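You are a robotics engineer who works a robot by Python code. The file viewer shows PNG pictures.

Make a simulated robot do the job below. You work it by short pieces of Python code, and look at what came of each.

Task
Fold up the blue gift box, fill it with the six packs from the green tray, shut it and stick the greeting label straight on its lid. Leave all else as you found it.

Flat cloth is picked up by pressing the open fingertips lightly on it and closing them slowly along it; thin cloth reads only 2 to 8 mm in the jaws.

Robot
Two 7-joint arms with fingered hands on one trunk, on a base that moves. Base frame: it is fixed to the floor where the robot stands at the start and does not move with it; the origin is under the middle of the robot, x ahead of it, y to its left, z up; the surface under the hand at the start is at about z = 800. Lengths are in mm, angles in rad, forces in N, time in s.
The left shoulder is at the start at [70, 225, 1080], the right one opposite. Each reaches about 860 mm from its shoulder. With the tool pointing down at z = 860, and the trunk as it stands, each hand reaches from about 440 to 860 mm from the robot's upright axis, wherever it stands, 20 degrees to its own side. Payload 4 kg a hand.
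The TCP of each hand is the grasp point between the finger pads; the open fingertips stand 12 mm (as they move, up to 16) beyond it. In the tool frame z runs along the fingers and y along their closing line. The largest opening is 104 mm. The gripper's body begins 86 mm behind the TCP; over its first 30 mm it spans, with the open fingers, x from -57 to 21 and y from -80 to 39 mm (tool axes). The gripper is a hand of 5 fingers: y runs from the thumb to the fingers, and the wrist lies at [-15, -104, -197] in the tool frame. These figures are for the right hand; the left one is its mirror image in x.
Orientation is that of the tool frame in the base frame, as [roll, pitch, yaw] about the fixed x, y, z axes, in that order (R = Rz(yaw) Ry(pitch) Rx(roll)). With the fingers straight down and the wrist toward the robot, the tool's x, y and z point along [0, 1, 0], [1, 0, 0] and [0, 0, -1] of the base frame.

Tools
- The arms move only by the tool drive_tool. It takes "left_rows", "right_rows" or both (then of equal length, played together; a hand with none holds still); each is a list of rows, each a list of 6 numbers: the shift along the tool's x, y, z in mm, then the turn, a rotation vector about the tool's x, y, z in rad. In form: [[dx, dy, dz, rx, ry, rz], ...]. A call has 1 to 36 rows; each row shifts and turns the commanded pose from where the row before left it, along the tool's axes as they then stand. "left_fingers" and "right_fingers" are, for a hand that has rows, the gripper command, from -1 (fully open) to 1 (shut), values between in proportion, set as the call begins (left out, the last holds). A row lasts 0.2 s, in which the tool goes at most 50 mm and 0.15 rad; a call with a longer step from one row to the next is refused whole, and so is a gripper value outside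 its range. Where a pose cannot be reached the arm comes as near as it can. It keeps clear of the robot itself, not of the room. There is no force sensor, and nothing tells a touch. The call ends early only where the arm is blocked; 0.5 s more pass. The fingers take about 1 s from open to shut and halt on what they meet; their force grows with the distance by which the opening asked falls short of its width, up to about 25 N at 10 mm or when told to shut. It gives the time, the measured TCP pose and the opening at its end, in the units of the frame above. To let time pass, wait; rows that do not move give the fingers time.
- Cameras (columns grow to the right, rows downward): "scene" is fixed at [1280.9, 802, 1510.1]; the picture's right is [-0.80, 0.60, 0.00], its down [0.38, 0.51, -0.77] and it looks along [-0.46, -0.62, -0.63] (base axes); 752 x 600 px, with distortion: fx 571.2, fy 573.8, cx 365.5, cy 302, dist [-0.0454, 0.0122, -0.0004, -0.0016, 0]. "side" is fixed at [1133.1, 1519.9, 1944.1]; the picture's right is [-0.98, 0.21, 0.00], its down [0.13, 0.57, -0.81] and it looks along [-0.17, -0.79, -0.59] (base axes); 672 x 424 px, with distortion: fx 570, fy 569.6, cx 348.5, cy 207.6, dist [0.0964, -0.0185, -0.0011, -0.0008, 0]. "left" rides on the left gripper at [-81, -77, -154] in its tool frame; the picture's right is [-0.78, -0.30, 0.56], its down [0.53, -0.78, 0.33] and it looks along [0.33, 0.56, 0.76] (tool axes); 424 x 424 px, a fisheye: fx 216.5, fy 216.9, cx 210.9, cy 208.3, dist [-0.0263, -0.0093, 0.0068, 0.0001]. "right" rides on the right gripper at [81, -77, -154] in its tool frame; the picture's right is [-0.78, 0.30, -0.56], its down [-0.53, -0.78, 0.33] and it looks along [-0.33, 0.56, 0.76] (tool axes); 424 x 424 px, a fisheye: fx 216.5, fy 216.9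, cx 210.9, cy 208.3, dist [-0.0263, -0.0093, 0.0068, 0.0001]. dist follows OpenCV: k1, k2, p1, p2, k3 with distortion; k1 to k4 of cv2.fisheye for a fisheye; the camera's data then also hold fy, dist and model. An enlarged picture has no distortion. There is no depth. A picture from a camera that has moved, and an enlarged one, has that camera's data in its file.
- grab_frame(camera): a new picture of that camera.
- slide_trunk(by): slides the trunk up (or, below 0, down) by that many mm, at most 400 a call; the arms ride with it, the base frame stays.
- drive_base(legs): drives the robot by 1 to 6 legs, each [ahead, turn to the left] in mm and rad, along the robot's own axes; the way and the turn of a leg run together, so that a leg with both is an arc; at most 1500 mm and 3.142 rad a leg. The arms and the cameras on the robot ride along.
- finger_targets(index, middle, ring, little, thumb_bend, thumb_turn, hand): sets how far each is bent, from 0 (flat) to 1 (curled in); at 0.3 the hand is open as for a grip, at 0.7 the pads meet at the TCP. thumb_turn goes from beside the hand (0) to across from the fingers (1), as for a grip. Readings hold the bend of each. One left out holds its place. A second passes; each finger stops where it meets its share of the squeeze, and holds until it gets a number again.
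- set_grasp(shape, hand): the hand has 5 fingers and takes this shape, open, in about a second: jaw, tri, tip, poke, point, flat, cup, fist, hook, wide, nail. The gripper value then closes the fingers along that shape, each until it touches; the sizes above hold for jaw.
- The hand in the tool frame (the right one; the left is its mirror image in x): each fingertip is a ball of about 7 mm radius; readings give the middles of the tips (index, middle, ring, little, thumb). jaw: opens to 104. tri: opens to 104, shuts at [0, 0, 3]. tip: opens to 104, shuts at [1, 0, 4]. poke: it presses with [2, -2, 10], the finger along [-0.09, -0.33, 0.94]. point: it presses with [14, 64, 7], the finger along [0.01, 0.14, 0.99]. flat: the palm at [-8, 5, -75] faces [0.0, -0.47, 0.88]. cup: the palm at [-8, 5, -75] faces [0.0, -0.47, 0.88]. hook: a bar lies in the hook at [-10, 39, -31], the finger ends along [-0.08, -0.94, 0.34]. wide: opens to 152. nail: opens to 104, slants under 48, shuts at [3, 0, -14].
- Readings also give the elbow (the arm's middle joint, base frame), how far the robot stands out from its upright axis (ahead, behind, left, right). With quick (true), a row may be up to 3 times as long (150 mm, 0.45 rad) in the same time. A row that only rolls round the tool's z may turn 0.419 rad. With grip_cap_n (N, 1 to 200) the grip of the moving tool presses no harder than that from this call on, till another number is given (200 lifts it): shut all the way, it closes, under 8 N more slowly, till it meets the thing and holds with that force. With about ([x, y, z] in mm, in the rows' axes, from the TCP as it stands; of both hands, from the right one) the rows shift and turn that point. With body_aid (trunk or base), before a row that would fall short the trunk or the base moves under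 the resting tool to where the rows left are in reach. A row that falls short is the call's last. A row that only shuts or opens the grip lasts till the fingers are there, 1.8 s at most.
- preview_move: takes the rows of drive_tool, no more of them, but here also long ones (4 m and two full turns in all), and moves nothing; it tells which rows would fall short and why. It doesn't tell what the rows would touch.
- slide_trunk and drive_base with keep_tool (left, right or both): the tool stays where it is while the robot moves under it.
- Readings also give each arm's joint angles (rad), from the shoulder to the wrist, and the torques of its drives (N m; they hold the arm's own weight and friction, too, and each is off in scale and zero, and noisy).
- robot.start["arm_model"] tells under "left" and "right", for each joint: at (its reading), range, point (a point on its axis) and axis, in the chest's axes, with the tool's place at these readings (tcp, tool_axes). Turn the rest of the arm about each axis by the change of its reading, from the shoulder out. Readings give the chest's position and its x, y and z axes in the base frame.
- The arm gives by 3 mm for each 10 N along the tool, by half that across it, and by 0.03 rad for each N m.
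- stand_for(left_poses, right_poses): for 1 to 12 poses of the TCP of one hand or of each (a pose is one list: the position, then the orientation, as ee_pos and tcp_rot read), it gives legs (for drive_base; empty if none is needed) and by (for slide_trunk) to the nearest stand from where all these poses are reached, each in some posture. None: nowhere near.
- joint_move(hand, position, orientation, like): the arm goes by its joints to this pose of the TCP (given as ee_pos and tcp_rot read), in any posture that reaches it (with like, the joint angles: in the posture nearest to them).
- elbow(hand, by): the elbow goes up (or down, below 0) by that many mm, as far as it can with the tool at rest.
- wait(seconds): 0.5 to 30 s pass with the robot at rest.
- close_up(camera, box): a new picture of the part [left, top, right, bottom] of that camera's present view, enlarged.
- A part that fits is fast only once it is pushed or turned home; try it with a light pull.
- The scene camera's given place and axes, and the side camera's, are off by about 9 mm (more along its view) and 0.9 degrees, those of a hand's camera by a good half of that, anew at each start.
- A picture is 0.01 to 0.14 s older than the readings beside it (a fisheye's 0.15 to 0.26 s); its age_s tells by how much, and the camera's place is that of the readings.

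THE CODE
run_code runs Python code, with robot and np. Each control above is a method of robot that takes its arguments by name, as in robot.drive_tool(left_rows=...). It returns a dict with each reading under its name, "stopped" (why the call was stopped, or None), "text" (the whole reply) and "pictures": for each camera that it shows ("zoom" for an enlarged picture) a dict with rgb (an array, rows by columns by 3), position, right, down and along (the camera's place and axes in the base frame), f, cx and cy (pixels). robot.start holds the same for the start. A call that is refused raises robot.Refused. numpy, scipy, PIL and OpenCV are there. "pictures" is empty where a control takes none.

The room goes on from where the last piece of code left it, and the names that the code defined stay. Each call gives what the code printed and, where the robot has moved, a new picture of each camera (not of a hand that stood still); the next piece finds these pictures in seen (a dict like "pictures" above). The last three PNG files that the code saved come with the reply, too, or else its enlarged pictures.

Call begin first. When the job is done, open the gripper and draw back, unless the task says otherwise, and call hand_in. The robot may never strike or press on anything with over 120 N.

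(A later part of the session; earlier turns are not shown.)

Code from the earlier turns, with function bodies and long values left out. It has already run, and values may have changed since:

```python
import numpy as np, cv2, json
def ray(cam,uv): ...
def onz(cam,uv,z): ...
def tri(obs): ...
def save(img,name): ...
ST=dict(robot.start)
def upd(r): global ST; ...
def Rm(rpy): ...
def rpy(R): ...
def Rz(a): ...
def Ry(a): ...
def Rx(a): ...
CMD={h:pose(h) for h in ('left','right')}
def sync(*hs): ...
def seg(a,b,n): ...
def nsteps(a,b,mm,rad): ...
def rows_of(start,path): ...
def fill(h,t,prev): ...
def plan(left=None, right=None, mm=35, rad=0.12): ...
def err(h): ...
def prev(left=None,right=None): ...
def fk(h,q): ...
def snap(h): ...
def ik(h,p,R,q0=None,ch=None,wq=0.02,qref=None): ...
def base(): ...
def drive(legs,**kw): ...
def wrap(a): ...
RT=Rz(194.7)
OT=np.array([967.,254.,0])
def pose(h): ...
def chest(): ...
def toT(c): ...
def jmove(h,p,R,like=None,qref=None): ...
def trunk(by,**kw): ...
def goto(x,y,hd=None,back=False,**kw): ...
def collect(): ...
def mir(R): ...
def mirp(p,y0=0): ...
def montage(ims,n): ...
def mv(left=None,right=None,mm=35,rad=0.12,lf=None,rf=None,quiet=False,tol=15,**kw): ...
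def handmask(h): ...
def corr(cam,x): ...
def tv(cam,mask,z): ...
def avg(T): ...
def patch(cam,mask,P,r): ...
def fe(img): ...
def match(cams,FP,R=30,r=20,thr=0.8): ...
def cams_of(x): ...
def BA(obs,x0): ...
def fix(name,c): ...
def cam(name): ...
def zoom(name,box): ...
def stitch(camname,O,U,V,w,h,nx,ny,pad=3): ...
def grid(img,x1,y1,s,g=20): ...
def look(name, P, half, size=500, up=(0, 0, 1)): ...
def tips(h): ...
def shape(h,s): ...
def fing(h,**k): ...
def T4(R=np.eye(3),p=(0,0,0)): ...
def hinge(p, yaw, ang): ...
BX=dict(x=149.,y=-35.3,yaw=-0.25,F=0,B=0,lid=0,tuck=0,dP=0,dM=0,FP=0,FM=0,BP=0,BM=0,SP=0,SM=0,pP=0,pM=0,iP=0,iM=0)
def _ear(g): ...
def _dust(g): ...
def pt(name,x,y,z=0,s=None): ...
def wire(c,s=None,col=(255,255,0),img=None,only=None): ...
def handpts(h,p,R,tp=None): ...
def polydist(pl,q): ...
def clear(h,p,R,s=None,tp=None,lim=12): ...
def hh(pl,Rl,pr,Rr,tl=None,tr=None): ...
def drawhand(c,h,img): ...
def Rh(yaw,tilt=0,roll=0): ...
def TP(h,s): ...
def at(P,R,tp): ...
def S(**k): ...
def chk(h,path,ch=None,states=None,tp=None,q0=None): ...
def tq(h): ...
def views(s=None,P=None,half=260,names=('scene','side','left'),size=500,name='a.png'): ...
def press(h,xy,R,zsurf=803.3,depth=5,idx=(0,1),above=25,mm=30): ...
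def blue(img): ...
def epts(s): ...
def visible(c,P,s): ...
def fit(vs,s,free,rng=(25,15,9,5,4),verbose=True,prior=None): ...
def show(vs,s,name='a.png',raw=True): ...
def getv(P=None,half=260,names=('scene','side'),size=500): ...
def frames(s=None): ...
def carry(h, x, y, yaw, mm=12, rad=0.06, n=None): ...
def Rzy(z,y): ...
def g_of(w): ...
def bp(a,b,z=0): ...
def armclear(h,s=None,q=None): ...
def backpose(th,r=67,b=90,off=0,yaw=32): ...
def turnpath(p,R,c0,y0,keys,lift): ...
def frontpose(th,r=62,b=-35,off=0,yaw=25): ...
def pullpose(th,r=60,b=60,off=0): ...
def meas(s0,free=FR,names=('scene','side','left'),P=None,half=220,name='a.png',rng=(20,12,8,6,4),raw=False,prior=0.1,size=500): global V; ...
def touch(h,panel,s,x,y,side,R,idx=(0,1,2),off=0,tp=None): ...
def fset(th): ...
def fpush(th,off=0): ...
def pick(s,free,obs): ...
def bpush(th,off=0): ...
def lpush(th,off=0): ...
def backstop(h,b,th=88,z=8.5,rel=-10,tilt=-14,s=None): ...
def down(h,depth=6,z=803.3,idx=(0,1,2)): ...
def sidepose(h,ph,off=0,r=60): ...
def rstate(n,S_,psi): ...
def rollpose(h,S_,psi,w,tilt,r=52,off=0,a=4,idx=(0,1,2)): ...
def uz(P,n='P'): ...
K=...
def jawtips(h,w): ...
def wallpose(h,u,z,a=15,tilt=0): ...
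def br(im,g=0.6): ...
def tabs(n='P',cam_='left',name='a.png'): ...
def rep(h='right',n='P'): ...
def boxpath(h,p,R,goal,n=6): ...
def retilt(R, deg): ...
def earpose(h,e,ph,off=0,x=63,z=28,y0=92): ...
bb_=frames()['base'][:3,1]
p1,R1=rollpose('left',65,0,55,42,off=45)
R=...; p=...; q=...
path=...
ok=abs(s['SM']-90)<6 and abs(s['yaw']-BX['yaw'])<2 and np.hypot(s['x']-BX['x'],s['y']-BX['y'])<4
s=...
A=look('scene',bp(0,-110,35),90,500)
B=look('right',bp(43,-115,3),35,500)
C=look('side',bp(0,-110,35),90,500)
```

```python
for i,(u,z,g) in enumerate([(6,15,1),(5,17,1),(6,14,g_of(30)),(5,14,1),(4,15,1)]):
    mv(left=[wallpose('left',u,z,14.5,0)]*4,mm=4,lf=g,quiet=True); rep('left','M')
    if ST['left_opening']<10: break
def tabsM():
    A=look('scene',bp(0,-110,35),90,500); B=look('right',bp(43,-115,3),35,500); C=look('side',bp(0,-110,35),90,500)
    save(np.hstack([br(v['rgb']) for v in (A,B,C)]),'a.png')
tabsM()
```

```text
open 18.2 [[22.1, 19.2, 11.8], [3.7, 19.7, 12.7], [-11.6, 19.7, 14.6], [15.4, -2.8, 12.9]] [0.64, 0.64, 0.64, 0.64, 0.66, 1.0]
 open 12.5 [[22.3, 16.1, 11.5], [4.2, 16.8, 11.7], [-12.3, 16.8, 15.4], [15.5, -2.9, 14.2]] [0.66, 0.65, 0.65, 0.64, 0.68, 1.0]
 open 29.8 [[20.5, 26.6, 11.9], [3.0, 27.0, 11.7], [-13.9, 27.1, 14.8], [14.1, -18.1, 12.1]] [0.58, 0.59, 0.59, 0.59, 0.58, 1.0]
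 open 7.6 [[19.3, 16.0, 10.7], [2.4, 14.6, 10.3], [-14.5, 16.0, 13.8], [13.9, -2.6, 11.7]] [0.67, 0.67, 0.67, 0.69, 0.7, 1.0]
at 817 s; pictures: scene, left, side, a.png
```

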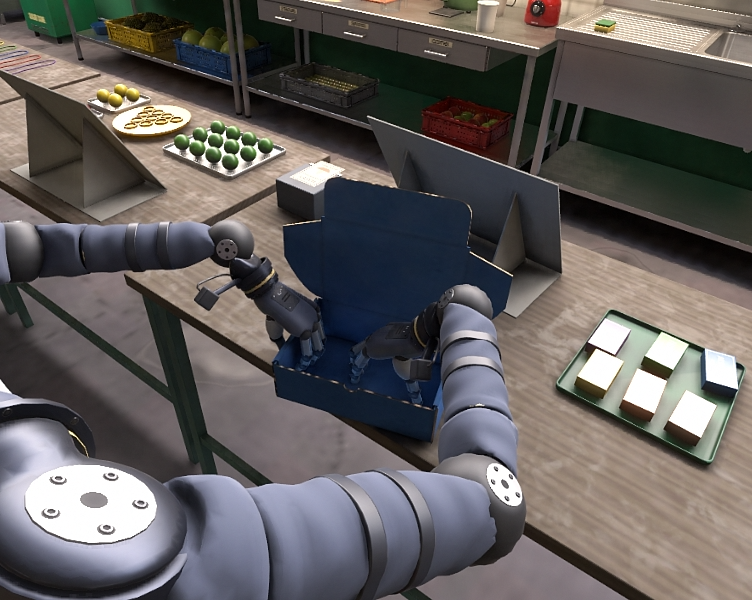

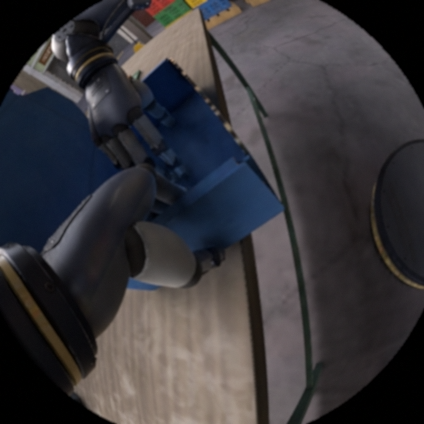

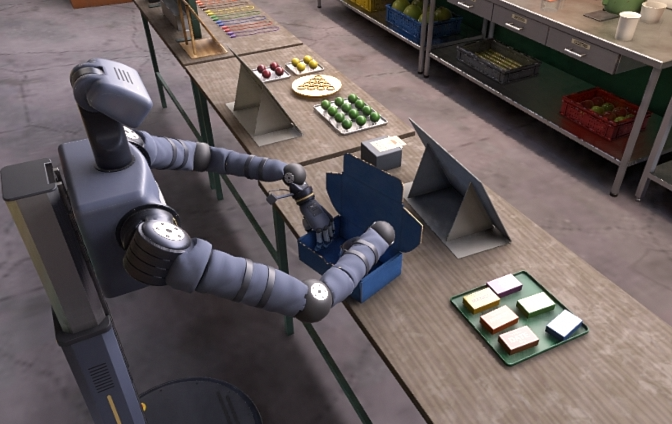

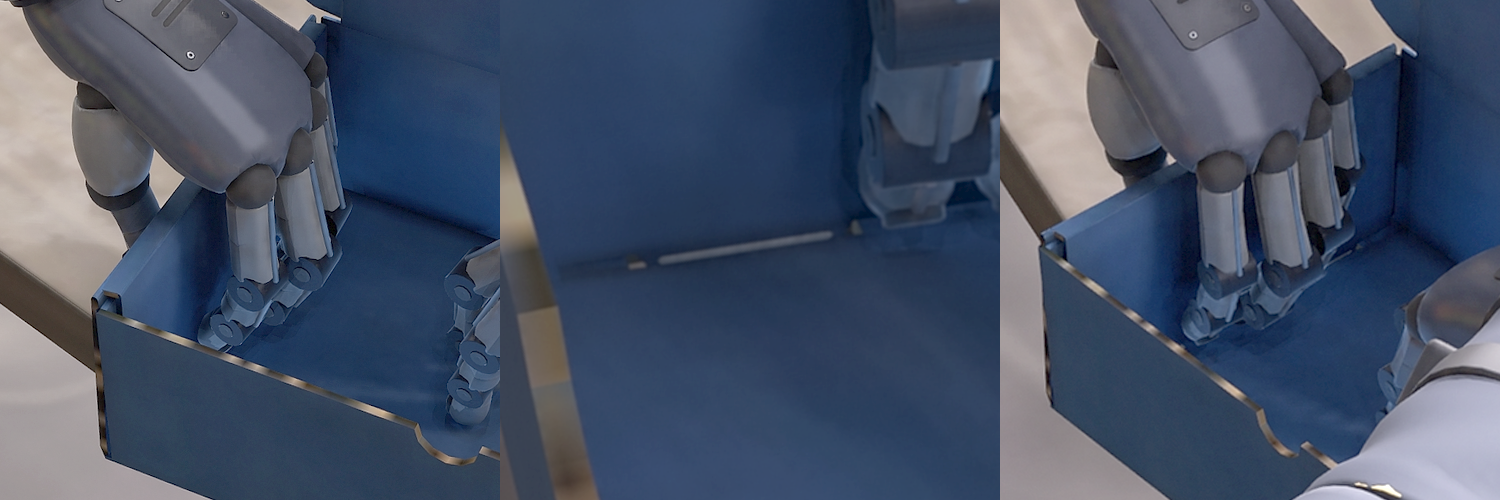

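```python
BX.update(SM=90,pM=90,iM=90,FM=90,BM=90)
s=meas(S(),['x','y','yaw','F','B'],names=('scene','side'),P=list(bp(0,0,70)),half=230,name='b.png'); BX.update(s)
p,R=CMD['right']
mv(right=[(p+[0,0,14],R)],mm=8,quiet=True)
pw,Rw=wallpose('right',3.3,45,10,0)
mv(right=[(p+[0,0,110],R)],mm=30,quiet=True); shape('right','jaw')
mv(right=[(pw+[0,0,75],Rw)],mm=30,rf=g_of(50),quiet=True)
mv(right=[(pw,Rw)],mm=20,quiet=True)
mv(right=[(pw,Rw)]*6,rf=1,grip_cap_n=15); rep()
goal=(135,-80,-180)
pL=boxpath('left',*CMD['left'],goal); pR=boxpath('right',*CMD['right'],goal)
for h,pp in (('left',pL),('right',pR)):
    q=np.array(ST[h+'_joint angles'])
    for P_,R_ in pp: q,e1,e2,el=ik(h,P_,R_,q0=q)
    print(h,np.round(P_),np.round(q,2),e1,e2)
```

```text
{'x': 83.9, 'y': -64.0, 'yaw': -162.3, 'F': 87.2, 'B': 88.0} n 559 med 0.35
right at [ 113.  -186.1  848.5] err [0.6 0.2 0.5] [ 0.1  0.3 -0.1] open 2.3
 open 2.3 [[17.0, 9.3, 41.0], [-1.5, 11.6, 41.9], [-18.4, 13.7, 46.1], [10.2, -8.9, 41.9]] [0.68, 0.7, 0.69, 0.69, 0.66, 1.0]
left [121.  47. 817.] [ 0.9  0.2 -0.7  0.8  1.3 -1.4 -1.3] 0.0006536700172532197 0.00010966397794271178
right [ 125. -205.  848.] [ 0.9  0.4 -0.6  0.9  1.3 -1.5 -1.4] 0.0005668793294564823 0.00010172518818519188
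at 826 s; pictures: scene, right, side, b.png
```

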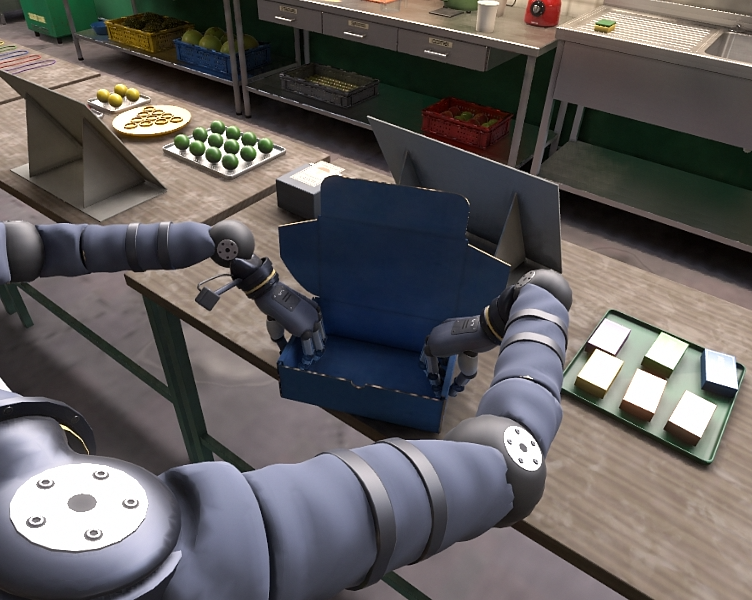

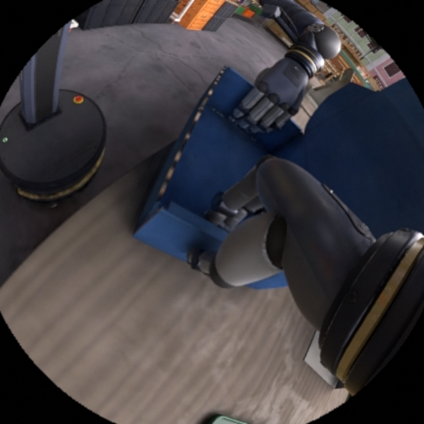

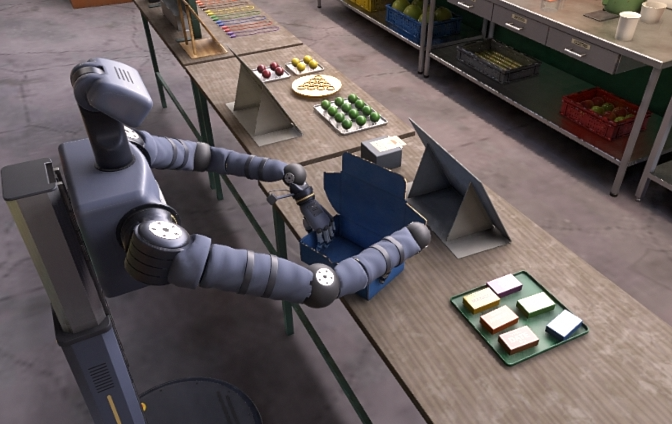

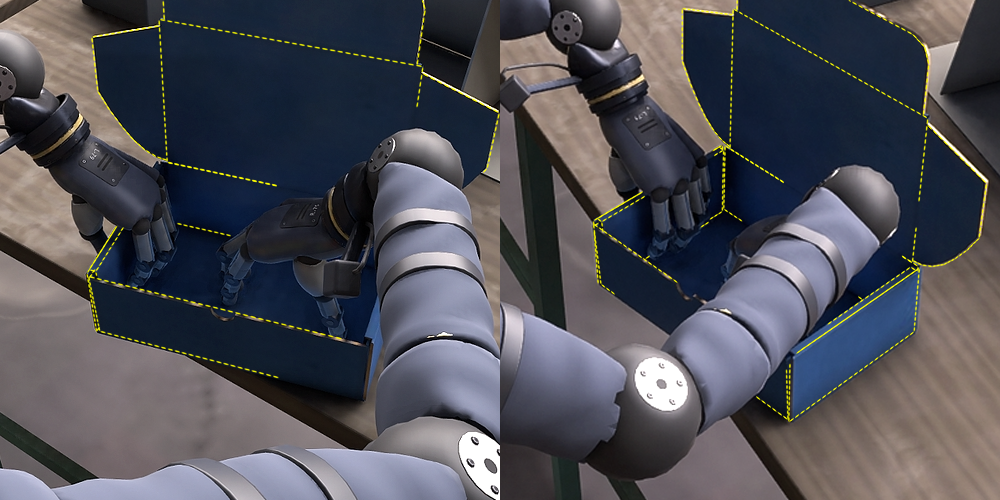

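```python
s=meas(S(),['x','y','yaw','F','B'],names=('scene','side'),P=list(bp(0,0,70)),half=230,name='b.png',rng=(25,15,8,6,4)); BX.update(s)
pL=boxpath('left',*CMD['left'],goal); pR=boxpath('right',*CMD['right'],goal)
up=lambda pp,dz:[(p+[0,0,dz],R) for p,R in pp]
mv(left=up(pL,1.0),right=up(pR,1.0),mm=8,rad=0.03)
mv(left=[pL[-1]],right=[pR[-1]],quiet=True)
mv(left=[(None,None)]*3,right=[(None,None)]*3,lf=g_of(45),rf=g_of(45),quiet=True)
mv(left=[(CMD['left'][0]+[0,0,110],CMD['left'][1]),([20,190,960],Rh(-45,10))],right=[(CMD['right'][0]+[0,0,80],CMD['right'][1]),([40,-330,960],Rh(35,10))],mm=30)
BX.update(x=135,y=-80,yaw=-180)
s=meas(S(),['x','y','yaw','F','B','SP','SM'],names=('scene','side','left'),P=list(bp(0,0,70)),half=230,raw=True)
```

```text
{'x': 95.0, 'y': -61.4, 'yaw': -157.9, 'F': 84.1, 'B': 88.3} n 470 med 0.33
left at [119.5  49.2 818. ] err [ 0.2  0.2 -0. ] [0.  0.2 0. ] open 7.1
right at [ 102.8 -202.9  849.8] err [-1.4 -0.6  0.8] [ 0.1  0.3 -0.1] open 2.4
left at [ 19.  190.  959.9] err [-1.  -0.  -0.1] [-0.1  0.1  0.1] open 45.2
right at [  38.  -330.5  961.2] err [-2.  -0.5  1.2] [-0.1  0.7 -0.6] open 45.1
{'x': 135.8, 'y': -80.5, 'yaw': -179.7, 'F': 83.8, 'B': 88.2, 'SP': 90.5, 'SM': 94.1} n 1227 med 0.42
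at 835 s; pictures: scene, right, left, side, b.png, a.png
```

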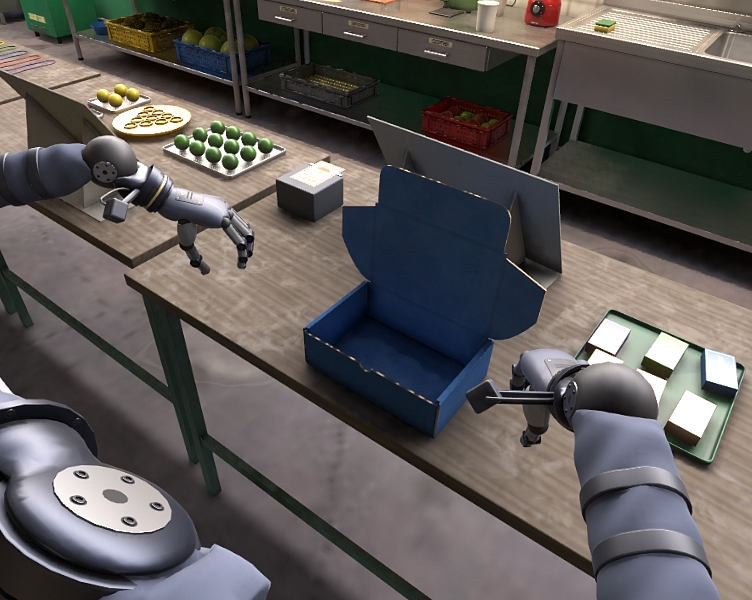

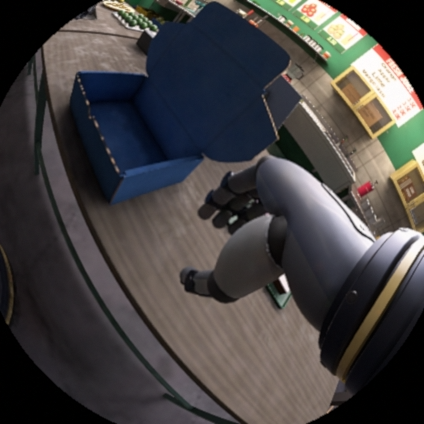

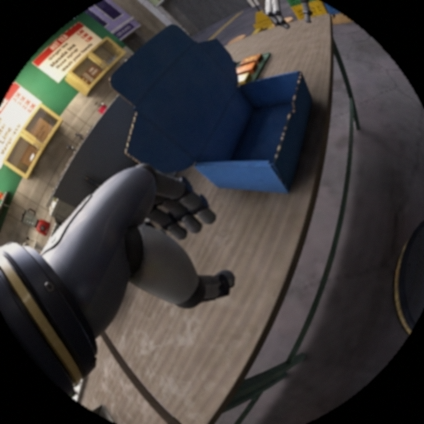

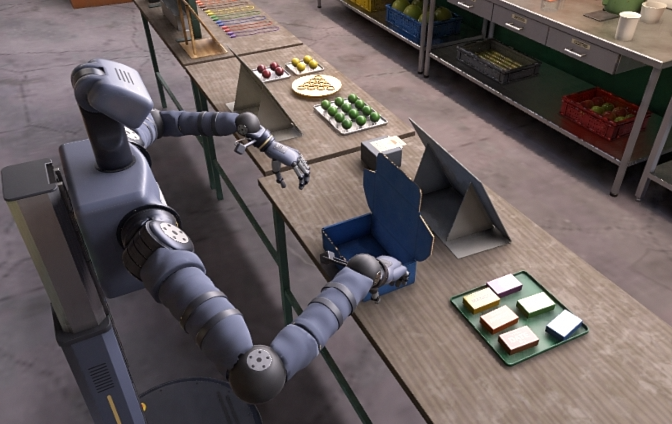

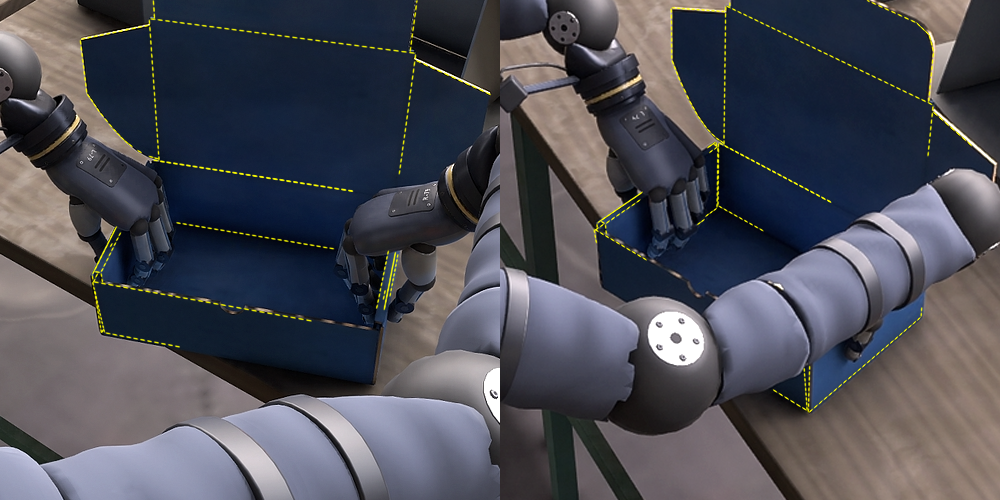

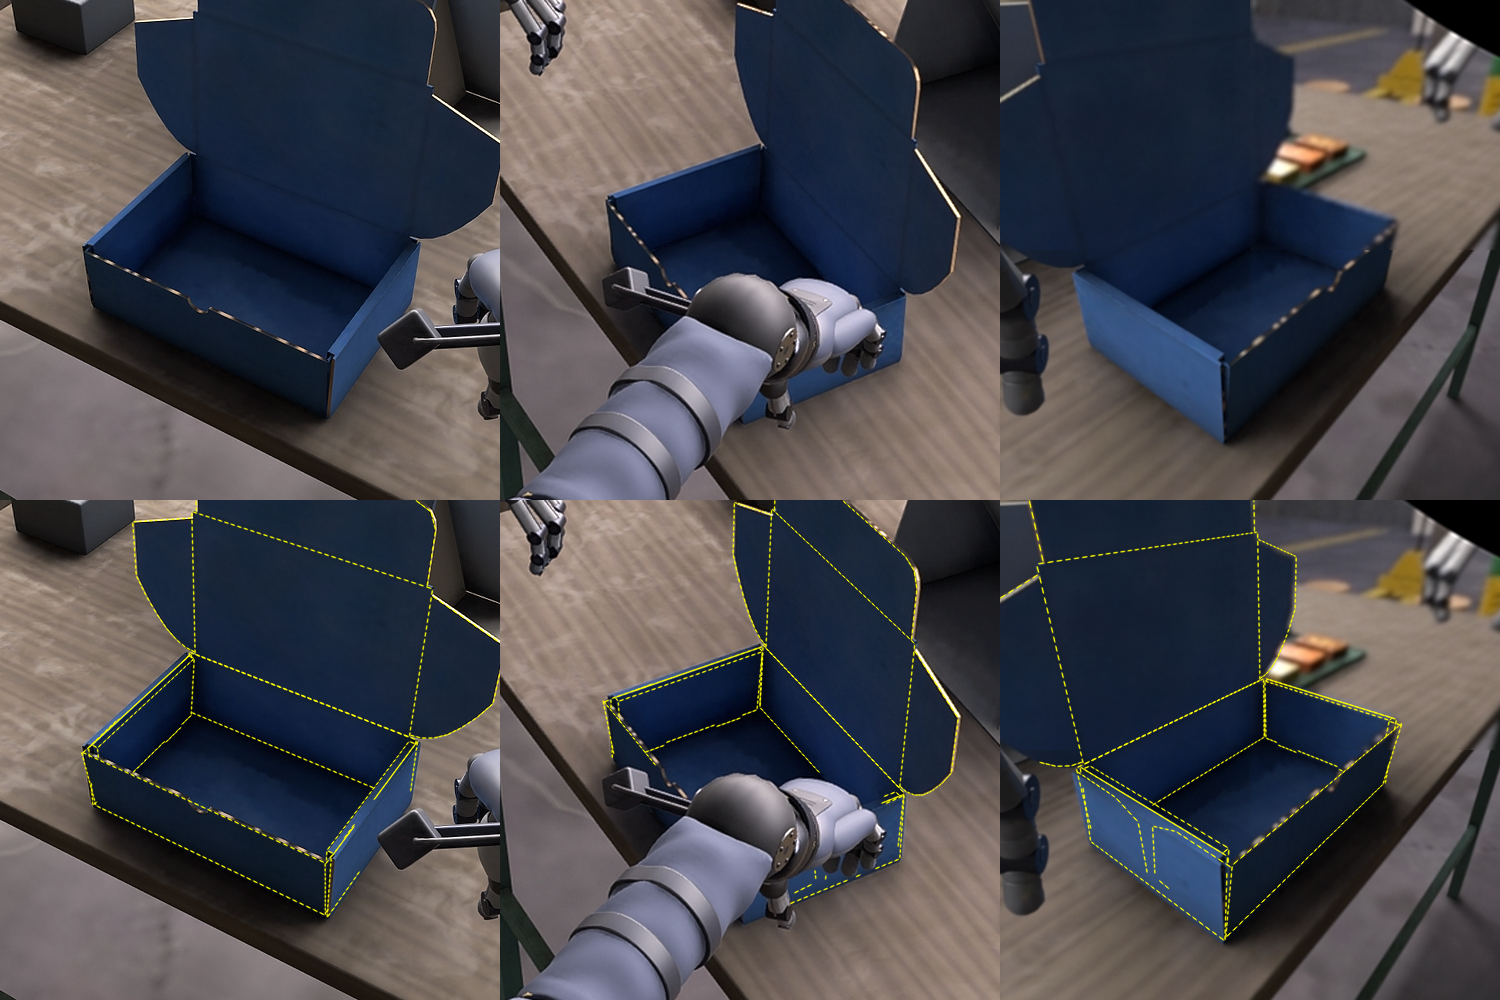

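```python
BX.update({k:s[k] for k in ('x','y','yaw','F','B')})
mv(left=[([-70,230,980],Rh(-25,10))],right=[([-70,-260,1000],Rh(25,10))],mm=35,quiet=True)
A=look('scene',[395,-440,815],175,750); B=look('side',[395,-440,815],175,750)
save(np.hstack([A['rgb'],B['rgb']]),'a.png')
```

```text
at 837 s; pictures: scene, right, left, side, a.png
```

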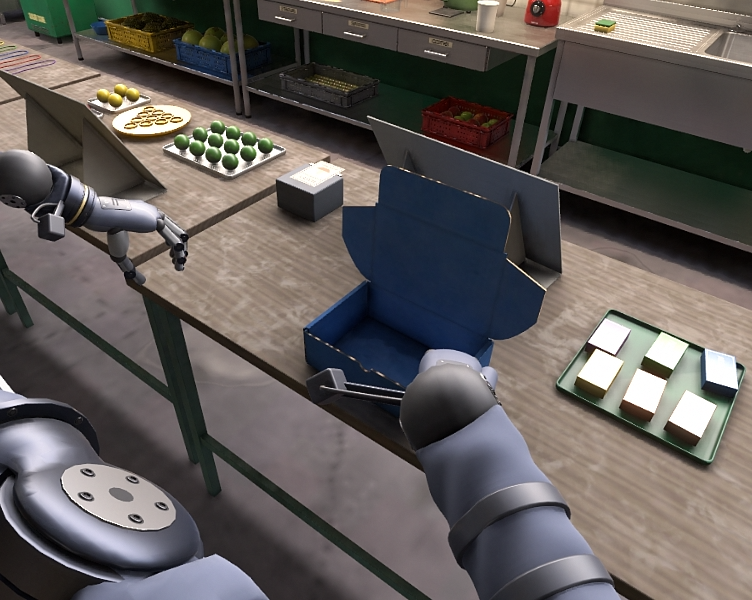

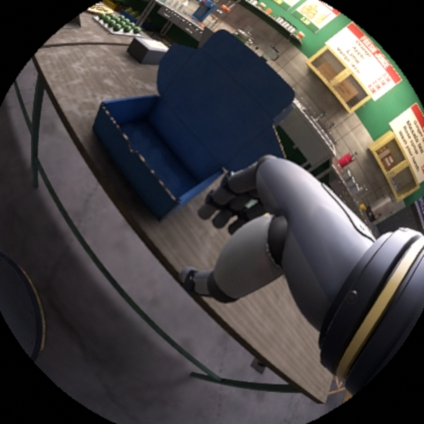

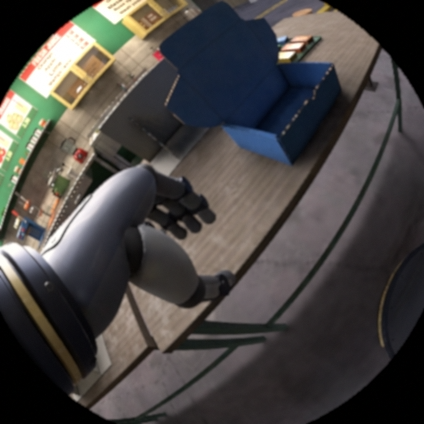

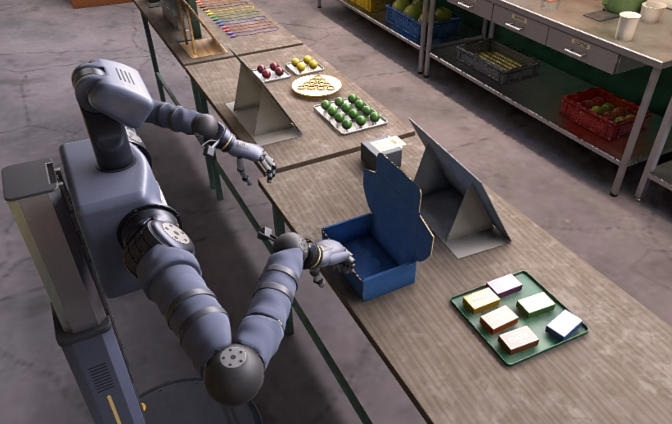

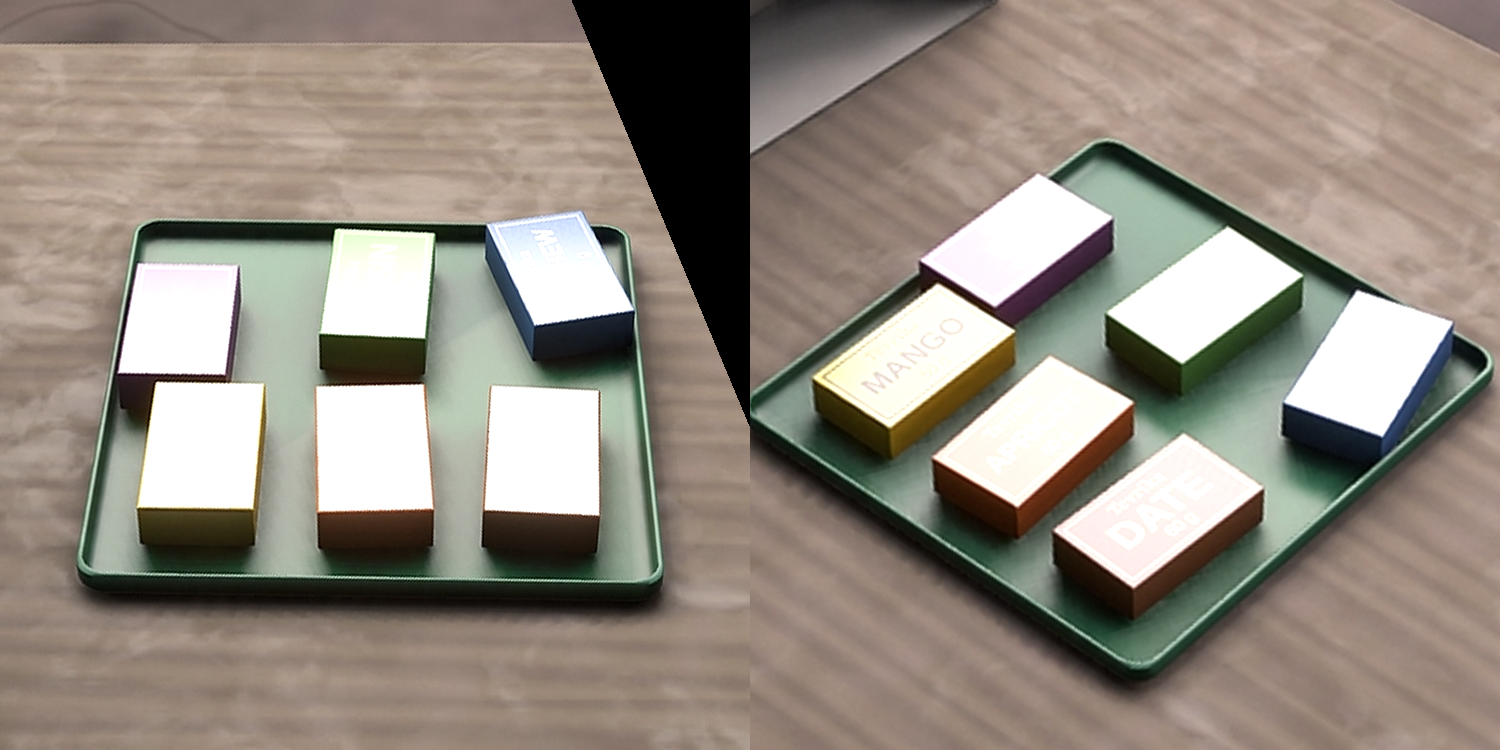

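```python
ca={'fig':[(137,264),(240,265),(230,376),(118,374)],'raisin':[(335,229),(435,232),(427,338),(320,334)],'cashew':[(485,225),(583,211),(634,311),(533,326)],
'mango':[(156,382),(265,383),(255,510),(138,508)],'apricot':[(317,385),(426,384),(433,509),(318,510)],'date':[(490,386),(599,390),(599,515),(483,511)]}
cb={'fig':[(1040,174),(1113,217),(998,307),(920,263)],'raisin':[(1229,227),(1303,273),(1182,365),(1105,315)],'cashew':[(1358,291),(1453,322),(1382,438),(1283,404)],
'mango':[(937,283),(1014,330),(890,428),(813,377)],'apricot':[(1053,355),(1134,402),(1018,508),(933,456)],'date':[(1185,432),(1264,487),(1134,588),(1053,530)]}
PK={}
for k in ca:
    T_=[tri([(A,np.array(a,float)),(B,np.array(b,float)-[750,0])]) for a,b in zip(ca[k],cb[k])]; P=np.array([t[0] for t in T_])
    L=(P[0]-P[3]+P[1]-P[2])/2; W=(P[0]-P[1]+P[3]-P[2])/2
    PK[k]=(P.mean(0),np.degrees(np.arctan2(L[1],L[0])))
    print(k,np.round(P.mean(0),1),'L %.1f W %.1f yaw %.1f'%(np.linalg.norm(L),np.linalg.norm(W),PK[k][1]),'z',np.round(P[:,2]),'res',[t[1].max() for t in T_])
for nm,a,b in [('date bottom',(597,552),(1134,617)),('mango bottom',(253,547),(892,458)),('tray nr',(655,585),(1145,673)),('tray fl',(145,224),(1105,142)),('tray fr',(625,231),(1490,358))]:
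    print(nm,tri([(A,np.array(a,float)),(B,np.array(b,float)-[750,0])]))
print('tray nl',onz(A,np.array([83,577.]),813))
```

```text
fig [ 424.2 -348.   825.8] L 84.3 W 51.0 yaw -0.7 z [825. 828. 826. 825.] res [np.float64(0.0), np.float64(0.4), np.float64(0.9), np.float64(0.3)]
raisin [ 451.8 -441.7  826.8] L 85.5 W 50.0 yaw -3.4 z [825. 828. 828. 826.] res [np.float64(0.2), np.float64(0.5), np.float64(0.1), np.float64(0.2)]
cashew [ 465.5 -528.7  826. ] L 84.0 W 49.8 yaw 13.6 z [825. 828. 826. 825.] res [np.float64(0.2), np.float64(0.6), np.float64(0.2), np.float64(0.0)]
mango [ 332.8 -364.2  826.9] L 83.8 W 50.2 yaw -0.8 z [827. 828. 827. 826.] res [np.float64(0.4), np.float64(0.4), np.float64(0.6), np.float64(0.6)]
apricot [ 332.2 -439.5  826.8] L 84.0 W 49.6 yaw 1.6 z [826. 828. 826. 827.] res [np.float64(0.3), np.float64(0.4), np.float64(0.1), np.float64(0.4)]
date [ 330.8 -514.3  826.5] L 84.3 W 49.7 yaw -3.9 z [826. 827. 827. 826.] res [np.float64(0.7), np.float64(0.4), np.float64(0.3), np.float64(0.6)]
date bottom (array([ 286.9, -536.2,  806.5]), array([1.3, 1.3]))
mango bottom (array([ 291.6, -387. ,  804. ]), array([1.1, 1.1]))
tray nr (array([ 266.4, -559.8,  806. ]), array([0.6, 0.6]))
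tray fl (array([ 518.5, -322.5,  812.2]), array([0.3, 0.3]))
tray fr (array([ 511.7, -565. ,  815.7]), array([1.5, 1.5]))
tray nl [ 262.  -317.1  813. ]
at 837 s; pictures: none, as the robot has not moved
```

```python
print(base(),chest()[0],ST['trunk travel left (down, up)'],ST['stands out'])
c,C=chest(); bx,by,th=base()
for bpos,dz in (((-315,-250),-60),((-315,-250),-110),((-315,-280),-80)):
    ch=(np.array([bpos[0]+c[0]-bx,bpos[1]+c[1]-by,c[2]+dz]),C); print(bpos,dz)
    for nm,p,R in [('cashew',[465,-523,823],Rh(13.6,4)),('raisin',[452,-436,818],Rh(-3,0)),('fig',[424,-342,818],Rh(0,0)),('mango',[327,-364,820],Rh(90)),('date',[331,-508,818],Rh(-4)),
                   ('boxL',[133,-20,818],Rh(0)),('boxLhi',[110,-20,930],Rh(0)),('boxR',[133,-128,818],Rh(0)),('boxRhi',[110,-128,930],Rh(0)),('boxLw',[129,-26,818],Rh(90)),('via',[100,-350,930],Rh(0))]:
        q,e1,e2,el=ik('right',p,R,ch=ch); print('  ',nm,np.round(q,2).tolist(),round(e1),round(e2),np.round(el))
```

```text
(np.float64(-497.3540666843988), np.float64(-23.150212795795692), np.float64(0.009662338165043952)) [-497.4  -23.2 1198.9] [-695.0, 245.0] [492.0, 270.0, 622.0, 622.0]
(-315, -250) -60
   cashew [1.11, 0.38, -0.69, 0.68, 0.89, -0.91, -0.18] 0 0 [  44. -581. 1013.]
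   raisin [1.1, 0.26, -0.82, 0.82, 0.54, -1.06, 0.47] 0 0 [  51. -541. 1004.]
   fig [1.06, 0.16, -0.87, 0.95, 0.45, -1.15, 0.61] 0 0 [  50. -509.  990.]
   mango [1.04, 0.26, -0.65, 0.87, 1.3, -1.51, -1.25] 0 0 [  43. -546.  988.]
   date [0.75, 0.63, -0.67, 1.54, 0.54, -1.29, 0.61] 0 0 [ -43. -658.  950.]
   boxL [0.93, -0.35, -1.36, 1.32, 0.21, -1.72, 1.41] 0 0 [   2. -340.  962.]
   boxLhi [1.39, -0.35, -1.47, 1.45, 0.73, -1.82, 1.66] 0 0 [  54. -339. 1087.]
   boxR [0.74, -0.08, -1.2, 1.73, 0.06, -1.84, 1.22] 0 0 [ -18. -428.  901.]
   boxRhi [1.29, -0.05, -1.39, 1.86, 0.68, -1.96, 1.64] 0 0 [  73. -436. 1050.]
   boxLw [0.93, -0.14, -1.12, 1.31, 1.02, -1.22, -0.38] 0 0 [  21. -408.  951.]
   via [1.03, 0.62, -1.08, 2.42, 0.68, -1.96, 1.38] 0 0 [   2. -650. 1004.]
(-315, -250) -110
   cashew [1.16, 0.41, -0.69, 0.77, 0.88, -1.01, -0.13] 0 0 [  46. -591.  979.]
   raisin [1.15, 0.28, -0.81, 0.89, 0.57, -1.17, 0.47] 0 0 [  57. -549.  972.]
   fig [1.12, 0.18, -0.86, 1.01, 0.49, -1.26, 0.61] 0 0 [  58. -515.  959.]
   mango [1.09, 0.28, -0.64, 0.94, 1.32, -1.58, -1.17] 0 0 [  49. -552.  956.]
   date [0.84, 0.65, -0.67, 1.59, 0.6, -1.39, 0.61] 0 0 [ -31. -663.  920.]
   boxL [1.1, -0.35, -1.38, 1.37, 0.39, -1.79, 1.47] 0 0 [  27. -340.  954.]
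   boxLhi [1.58, -0.35, -1.46, 1.45, 0.92, -1.8, 1.69] 0 0 [  59. -339. 1093.]
   boxR [0.85, -0.1, -1.18, 1.78, 0.16, -1.95, 1.24] 0 0 [   7. -422.  880.]
   boxRhi [1.45, -0.05, -1.36, 1.86, 0.86, -1.96, 1.69] 0 0 [  83. -435. 1055.]
   boxLw [1.0, -0.15, -1.09, 1.36, 1.06, -1.3, -0.32] 0 0 [  34. -406.  923.]
   via [1.28, 0.64, -1.11, 2.42, 0.92, -1.96, 1.48] 0 0 [  25. -654. 1017.]
(-315, -280) -80
   cashew [1.12, 0.36, -0.72, 0.76, 0.84, -0.96, -0.07] 0 0 [  46. -606.  996.]
   raisin [1.13, 0.21, -0.83, 0.83, 0.52, -1.12, 0.52] 0 0 [  58. -557.  992.]
   fig [1.1, 0.1, -0.89, 0.93, 0.44, -1.19, 0.65] 0 0 [  57. -520.  982.]
   mango [1.07, 0.22, -0.67, 0.89, 1.29, -1.51, -1.18] 0 0 [  49. -563.  975.]
   date [0.8, 0.59, -0.7, 1.57, 0.52, -1.36, 0.66] 0 0 [ -28. -675.  934.]
   boxL [1.21, -0.35, -1.57, 1.31, 0.57, -1.61, 1.63] 15 2 [  39. -369. 1012.]
   boxLhi [1.6, -0.35, -1.57, 1.43, 0.97, -1.65, 1.76] 18 3 [  58. -369. 1129.]
   boxR [0.81, -0.16, -1.22, 1.65, 0.1, -1.86, 1.25] 0 0 [  -6. -430.  901.]
   boxRhi [1.34, -0.14, -1.37, 1.76, 0.71, -1.96, 1.64] 0 0 [  73. -436. 1049.]
   boxLw [0.97, -0.23, -1.11, 1.22, 1.02, -1.23, -0.37] 0 0 [  23. -408.  947.]
   via [1.23, 0.54, -1.21, 2.38, 0.8, -1.96, 1.53] 0 0 [  36. -656. 1028.]
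at 837 s; pictures: none, as the robot has not moved
```

```python
def chs(x,y,hd,dz): return (np.array([x,y,c[2]+dz]),Rz(hd-np.degrees(th))@C)
for st in ((-325,-170,10,-20),(-320,-130,0,-40),(-320,-130,8,-20)):
    ch=chs(*st); print(st)
    for nm,p,R in [('cashew',[465,-523,823],Rh(13.6,4)),('cashewhi',[465,-523,880],Rh(13.6,4)),('fig',[424,-342,818],Rh(0,0)),('mango',[327,-364,820],Rh(90)),('date',[331,-508,818],Rh(-4)),
                   ('boxL',[133,-20,818],Rh(0)),('boxLhi',[120,-20,930],Rh(0)),('boxR',[133,-128,818],Rh(0)),('boxRhi',[120,-128,930],Rh(0)),('boxLw',[129,-26,818],Rh(90)),('via',[140,-350,915],Rh(0))]:
        q,e1,e2,el=ik('right',p,R,ch=ch); print('  ',nm,np.round(q,2).tolist(),round(e1),round(e2),np.round(el))
```

```text
(-325, -170, 10, -20)
   cashew [0.98, 0.63, -0.52, 0.6, 1.06, -0.85, -0.44] 0 0 [  48. -523. 1043.]
   cashewhi [1.02, 0.7, -0.53, 0.75, 1.03, -0.97, -0.33] 0 0 [  44. -541. 1057.]
   fig [0.86, 0.52, -0.71, 1.13, 0.52, -1.1, 0.55] 0 0 [  38. -489. 1000.]
   mango [0.86, 0.58, -0.5, 0.94, 1.38, -1.52, -1.38] 0 0 [  34. -510. 1009.]
   date [0.47, 0.95, -0.47, 1.52, 0.7, -1.05, 0.54] 0 0 [ -67. -620. 1009.]
   boxL [0.66, 0.01, -1.14, 1.7, -0.02, -1.79, 1.27] 0 0 [ -15. -328.  923.]
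   boxLhi [1.17, 0.07, -1.36, 1.84, 0.54, -1.96, 1.64] 0 0 [  84. -329. 1052.]
   boxR [0.51, 0.28, -1.0, 2.01, -0.01, -1.79, 1.16] 0 0 [ -40. -425.  904.]
   boxRhi [1.13, 0.39, -1.33, 2.17, 0.59, -1.96, 1.63] 0 0 [  82. -437. 1050.]
   boxLw [0.78, 0.28, -1.04, 1.63, 1.03, -1.2, -0.37] 0 0 [  26. -412.  957.]
   via [0.35, 0.96, -0.46, 2.43, 0.55, -1.67, 1.04] 0 0 [ -89. -627. 1001.]
(-320, -130, 0, -40)
   cashew [1.28, 0.36, -0.7, 0.12, 1.26, -0.78, -0.76] 11 1 [  54. -460. 1084.]
   cashewhi [1.37, 0.37, -0.61, 0.13, 1.12, -0.88, -0.71] 3 0 [  59. -463. 1113.]
   fig [1.01, 0.34, -0.79, 0.95, 0.57, -1.06, 0.41] 0 0 [  24. -452. 1002.]
   mango [1.07, 0.36, -0.56, 0.65, 1.3, -1.59, -1.54] 0 0 [  31. -462. 1023.]
   date [0.72, 0.77, -0.59, 1.36, 0.73, -1.09, 0.36] 0 0 [ -77. -577.  986.]
   boxL [0.69, -0.05, -1.19, 1.72, 0.03, -1.78, 1.19] 0 0 [ -35. -321.  911.]
   boxLhi [1.15, -0.02, -1.32, 1.85, 0.52, -1.96, 1.5] 0 0 [  53. -327. 1029.]
   boxR [0.58, 0.23, -1.05, 2.01, 0.06, -1.77, 1.08] 0 0 [ -63. -414.  893.]
   boxRhi [1.1, 0.3, -1.25, 2.15, 0.57, -1.96, 1.45] 0 0 [  39. -433. 1018.]
   boxLw [0.83, 0.18, -1.06, 1.6, 1.1, -1.26, -0.46] 0 0 [  -2. -395.  944.]
   via [0.56, 0.87, -0.57, 2.33, 0.64, -1.67, 0.9] 0 0 [-119. -600.  979.]
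(-320, -130, 8, -20)
   cashew [1.1, 0.57, -0.47, 0.35, 1.1, -0.84, -0.68] 0 0 [  61. -477. 1066.]
   cashewhi [1.09, 0.66, -0.51, 0.58, 1.06, -0.96, -0.5] 0 0 [  50. -501. 1071.]
   fig [0.86, 0.54, -0.7, 1.12, 0.56, -1.07, 0.48] 0 0 [  30. -469. 1002.]
   mango [0.89, 0.58, -0.49, 0.87, 1.38, -1.56, -1.47] 0 0 [  32. -482. 1015.]
   date [0.49, 0.96, -0.47, 1.45, 0.77, -1.01, 0.44] 0 0 [ -76. -591. 1015.]
   boxL [0.61, 0.08, -1.12, 1.81, -0.03, -1.8, 1.23] 0 0 [ -24. -324.  913.]
   boxLhi [1.17, 0.14, -1.38, 1.96, 0.57, -1.96, 1.65] 0 0 [  86. -328. 1054.]
   boxR [0.46, 0.35, -0.96, 2.08, 0.0, -1.76, 1.12] 0 0 [ -56. -420.  902.]
   boxRhi [1.07, 0.47, -1.27, 2.25, 0.56, -1.96, 1.56] 0 0 [  64. -436. 1037.]
   boxLw [0.75, 0.34, -1.02, 1.7, 1.07, -1.21, -0.4] 0 0 [  15. -407.  955.]
   via [0.25, 1.07, -0.36, 2.42, 0.63, -1.54, 1.0] 0 0 [-121. -618. 1024.]
at 837 s; pictures: none, as the robot has not moved
```

```python
shape('left','jaw'); shape('right','jaw')
trunk(20)
mv(left=[([-120,330,1010],Rh(5,25))],right=[([-60,-270,1010],Rh(10,20))],mm=35)
for h in ('left','right'): print(h,RT.T@(np.array(ST[h+'_elbow'])-OT),ST[h+'_joint angles'])
print(ST['stands out'])
```

```text
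MSG ['left hand out of reach, approached as far as the arm can: row 2 (row 2: joint 4 at its end (1 is at the shoulder); short by 11.0 mm and 0.052 rad)']
left at [ -85.7  259.6 1004.1] err [ 34.3 -70.4  -5.9] [  1.5  10.8 -21.1]
right at [ -67.5 -263.8 1016.3] err [-7.5  6.2  6.3] [-1.9  5.9  8.8]
Traceback (most recent call last):
  File "code129", line 3, in <module>
    mv(left=[([-120,330,1010],Rh(5,25))],right=[([-60,-270,1010],Rh(10,20))],mm=35)
    ~~^^^^^^^^^^^^^^^^^^^^^^^^^^^^^^^^^^^^^^^^^^^^^^^^^^^^^^^^^^^^^^^^^^^^^^^^^^^^^
  File "code21", line 18, in mv
    sync(*paths); raise RuntimeError('stopped')
                  ^^^^^^^^^^^^^^^^^^^^^^^^^^^^^
RuntimeError: stopped
at 841 s; pictures: scene, right, left, side
```

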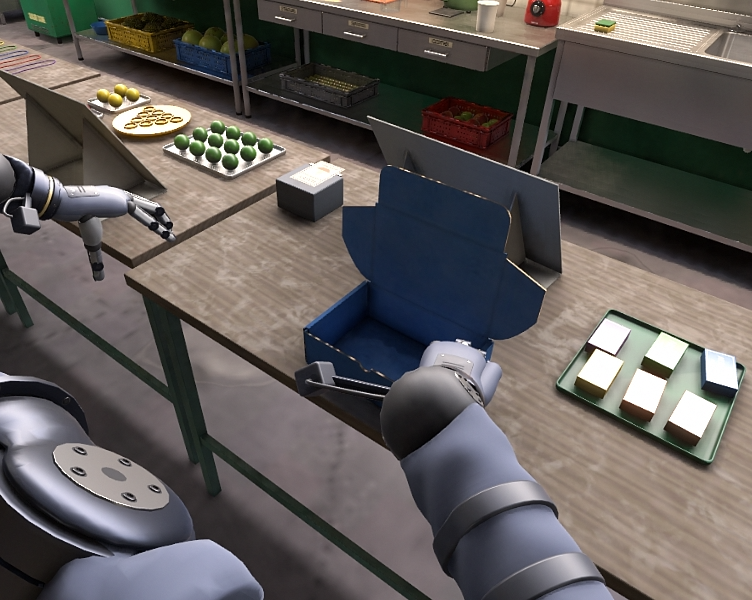

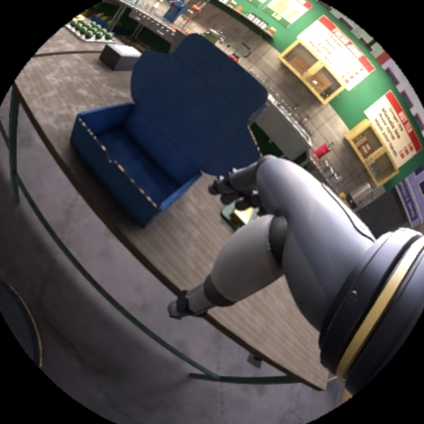

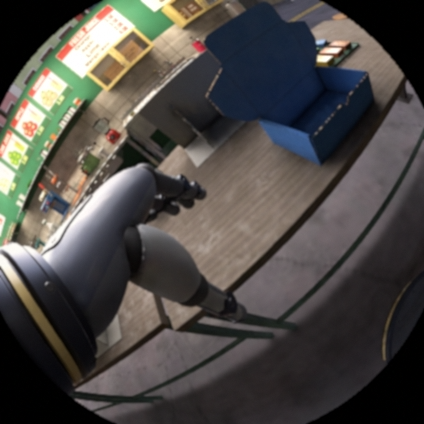

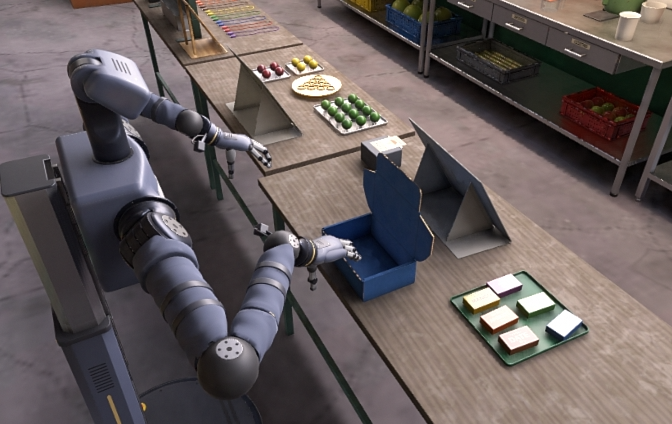

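```python
mv(left=[([-60,350,960],Rh(-5,10))],right=[([-40,-270,970],Rh(15,10))],mm=30)
for h in ('left','right'): print(h,RT.T@(np.array(ST[h+'_elbow'])-OT),ST[h+'_joint angles'])
print(ST['stands out'],chest()[0])
```

```text
left at [-60.1 350.  961. ] err [-0.1  0.   1. ] [ 0.2 -0.1  0.2] open 103.0
right at [ -39.  -269.5  970.5] err [1.  0.5 0.5] [ 0. -0. -0.] open 97.6
left [-435.8  531.2 1251.1] [0.543, 1.709, -0.934, 2.285, 0.648, -0.602, 1.059]
right [-354.9 -565.2 1163.1] [0.705, 1.358, -0.935, 2.372, 0.677, -0.956, 0.923]
[530.0, 270.0, 624.0, 616.0] [-498.9  -21.1 1219.2]
at 845 s; pictures: scene, right, left, side
```

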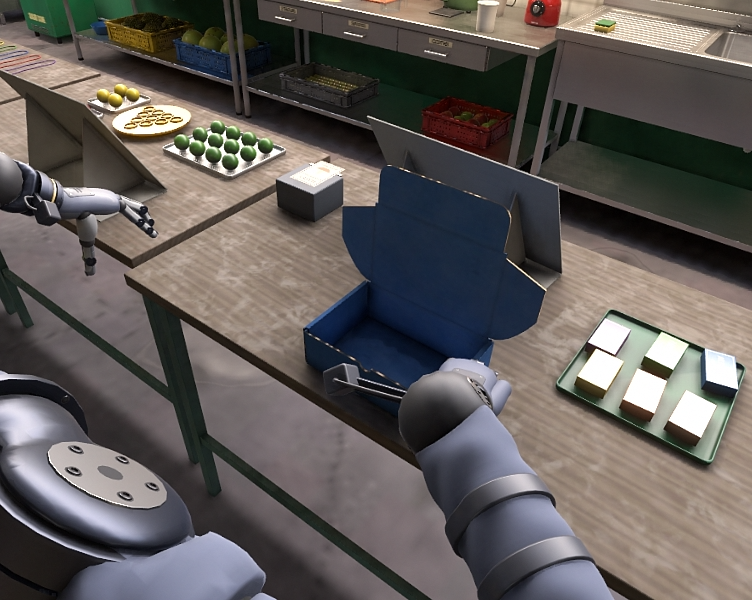

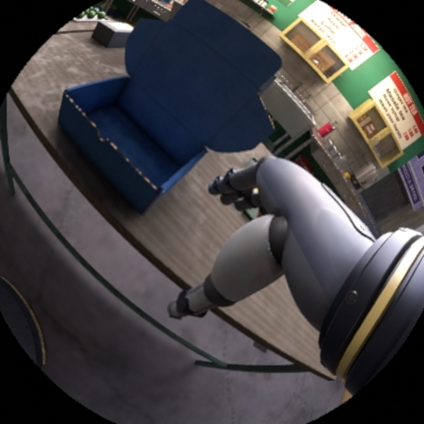

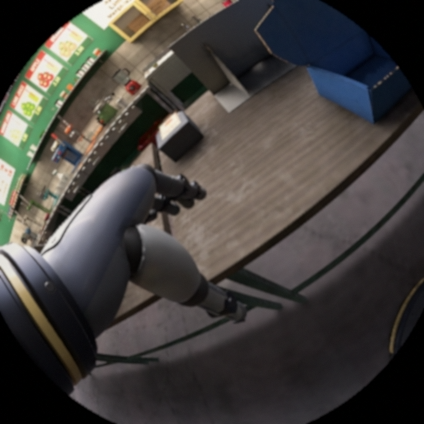

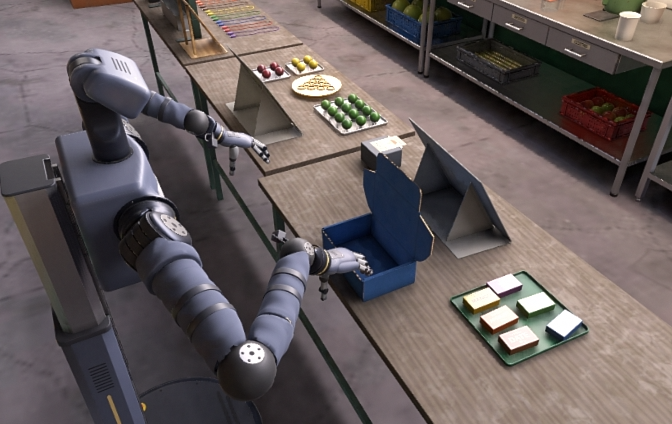

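```python
bx,by,th=base()
drive([[0,np.radians(-90)-th],[by+210,0],[0,np.radians(100)]])
bx,by,th=base()
goto(-332,-180,10)
print(pose('left')[0],pose('right')[0])
```

```text
base [-493. -210.] 14.5 odo [1394.9, 582.6, -2.631] out [531.0, 270.0, 625.0, 615.0]
base [-337. -181.] 9.9 odo [1245.6, 512.8, -2.71] out [530.0, 270.0, 624.0, 616.0]
[ 33.2 257.2 960.7] [ 157.  -351.   971.4]
at 859 s; pictures: scene, right, left, side
```

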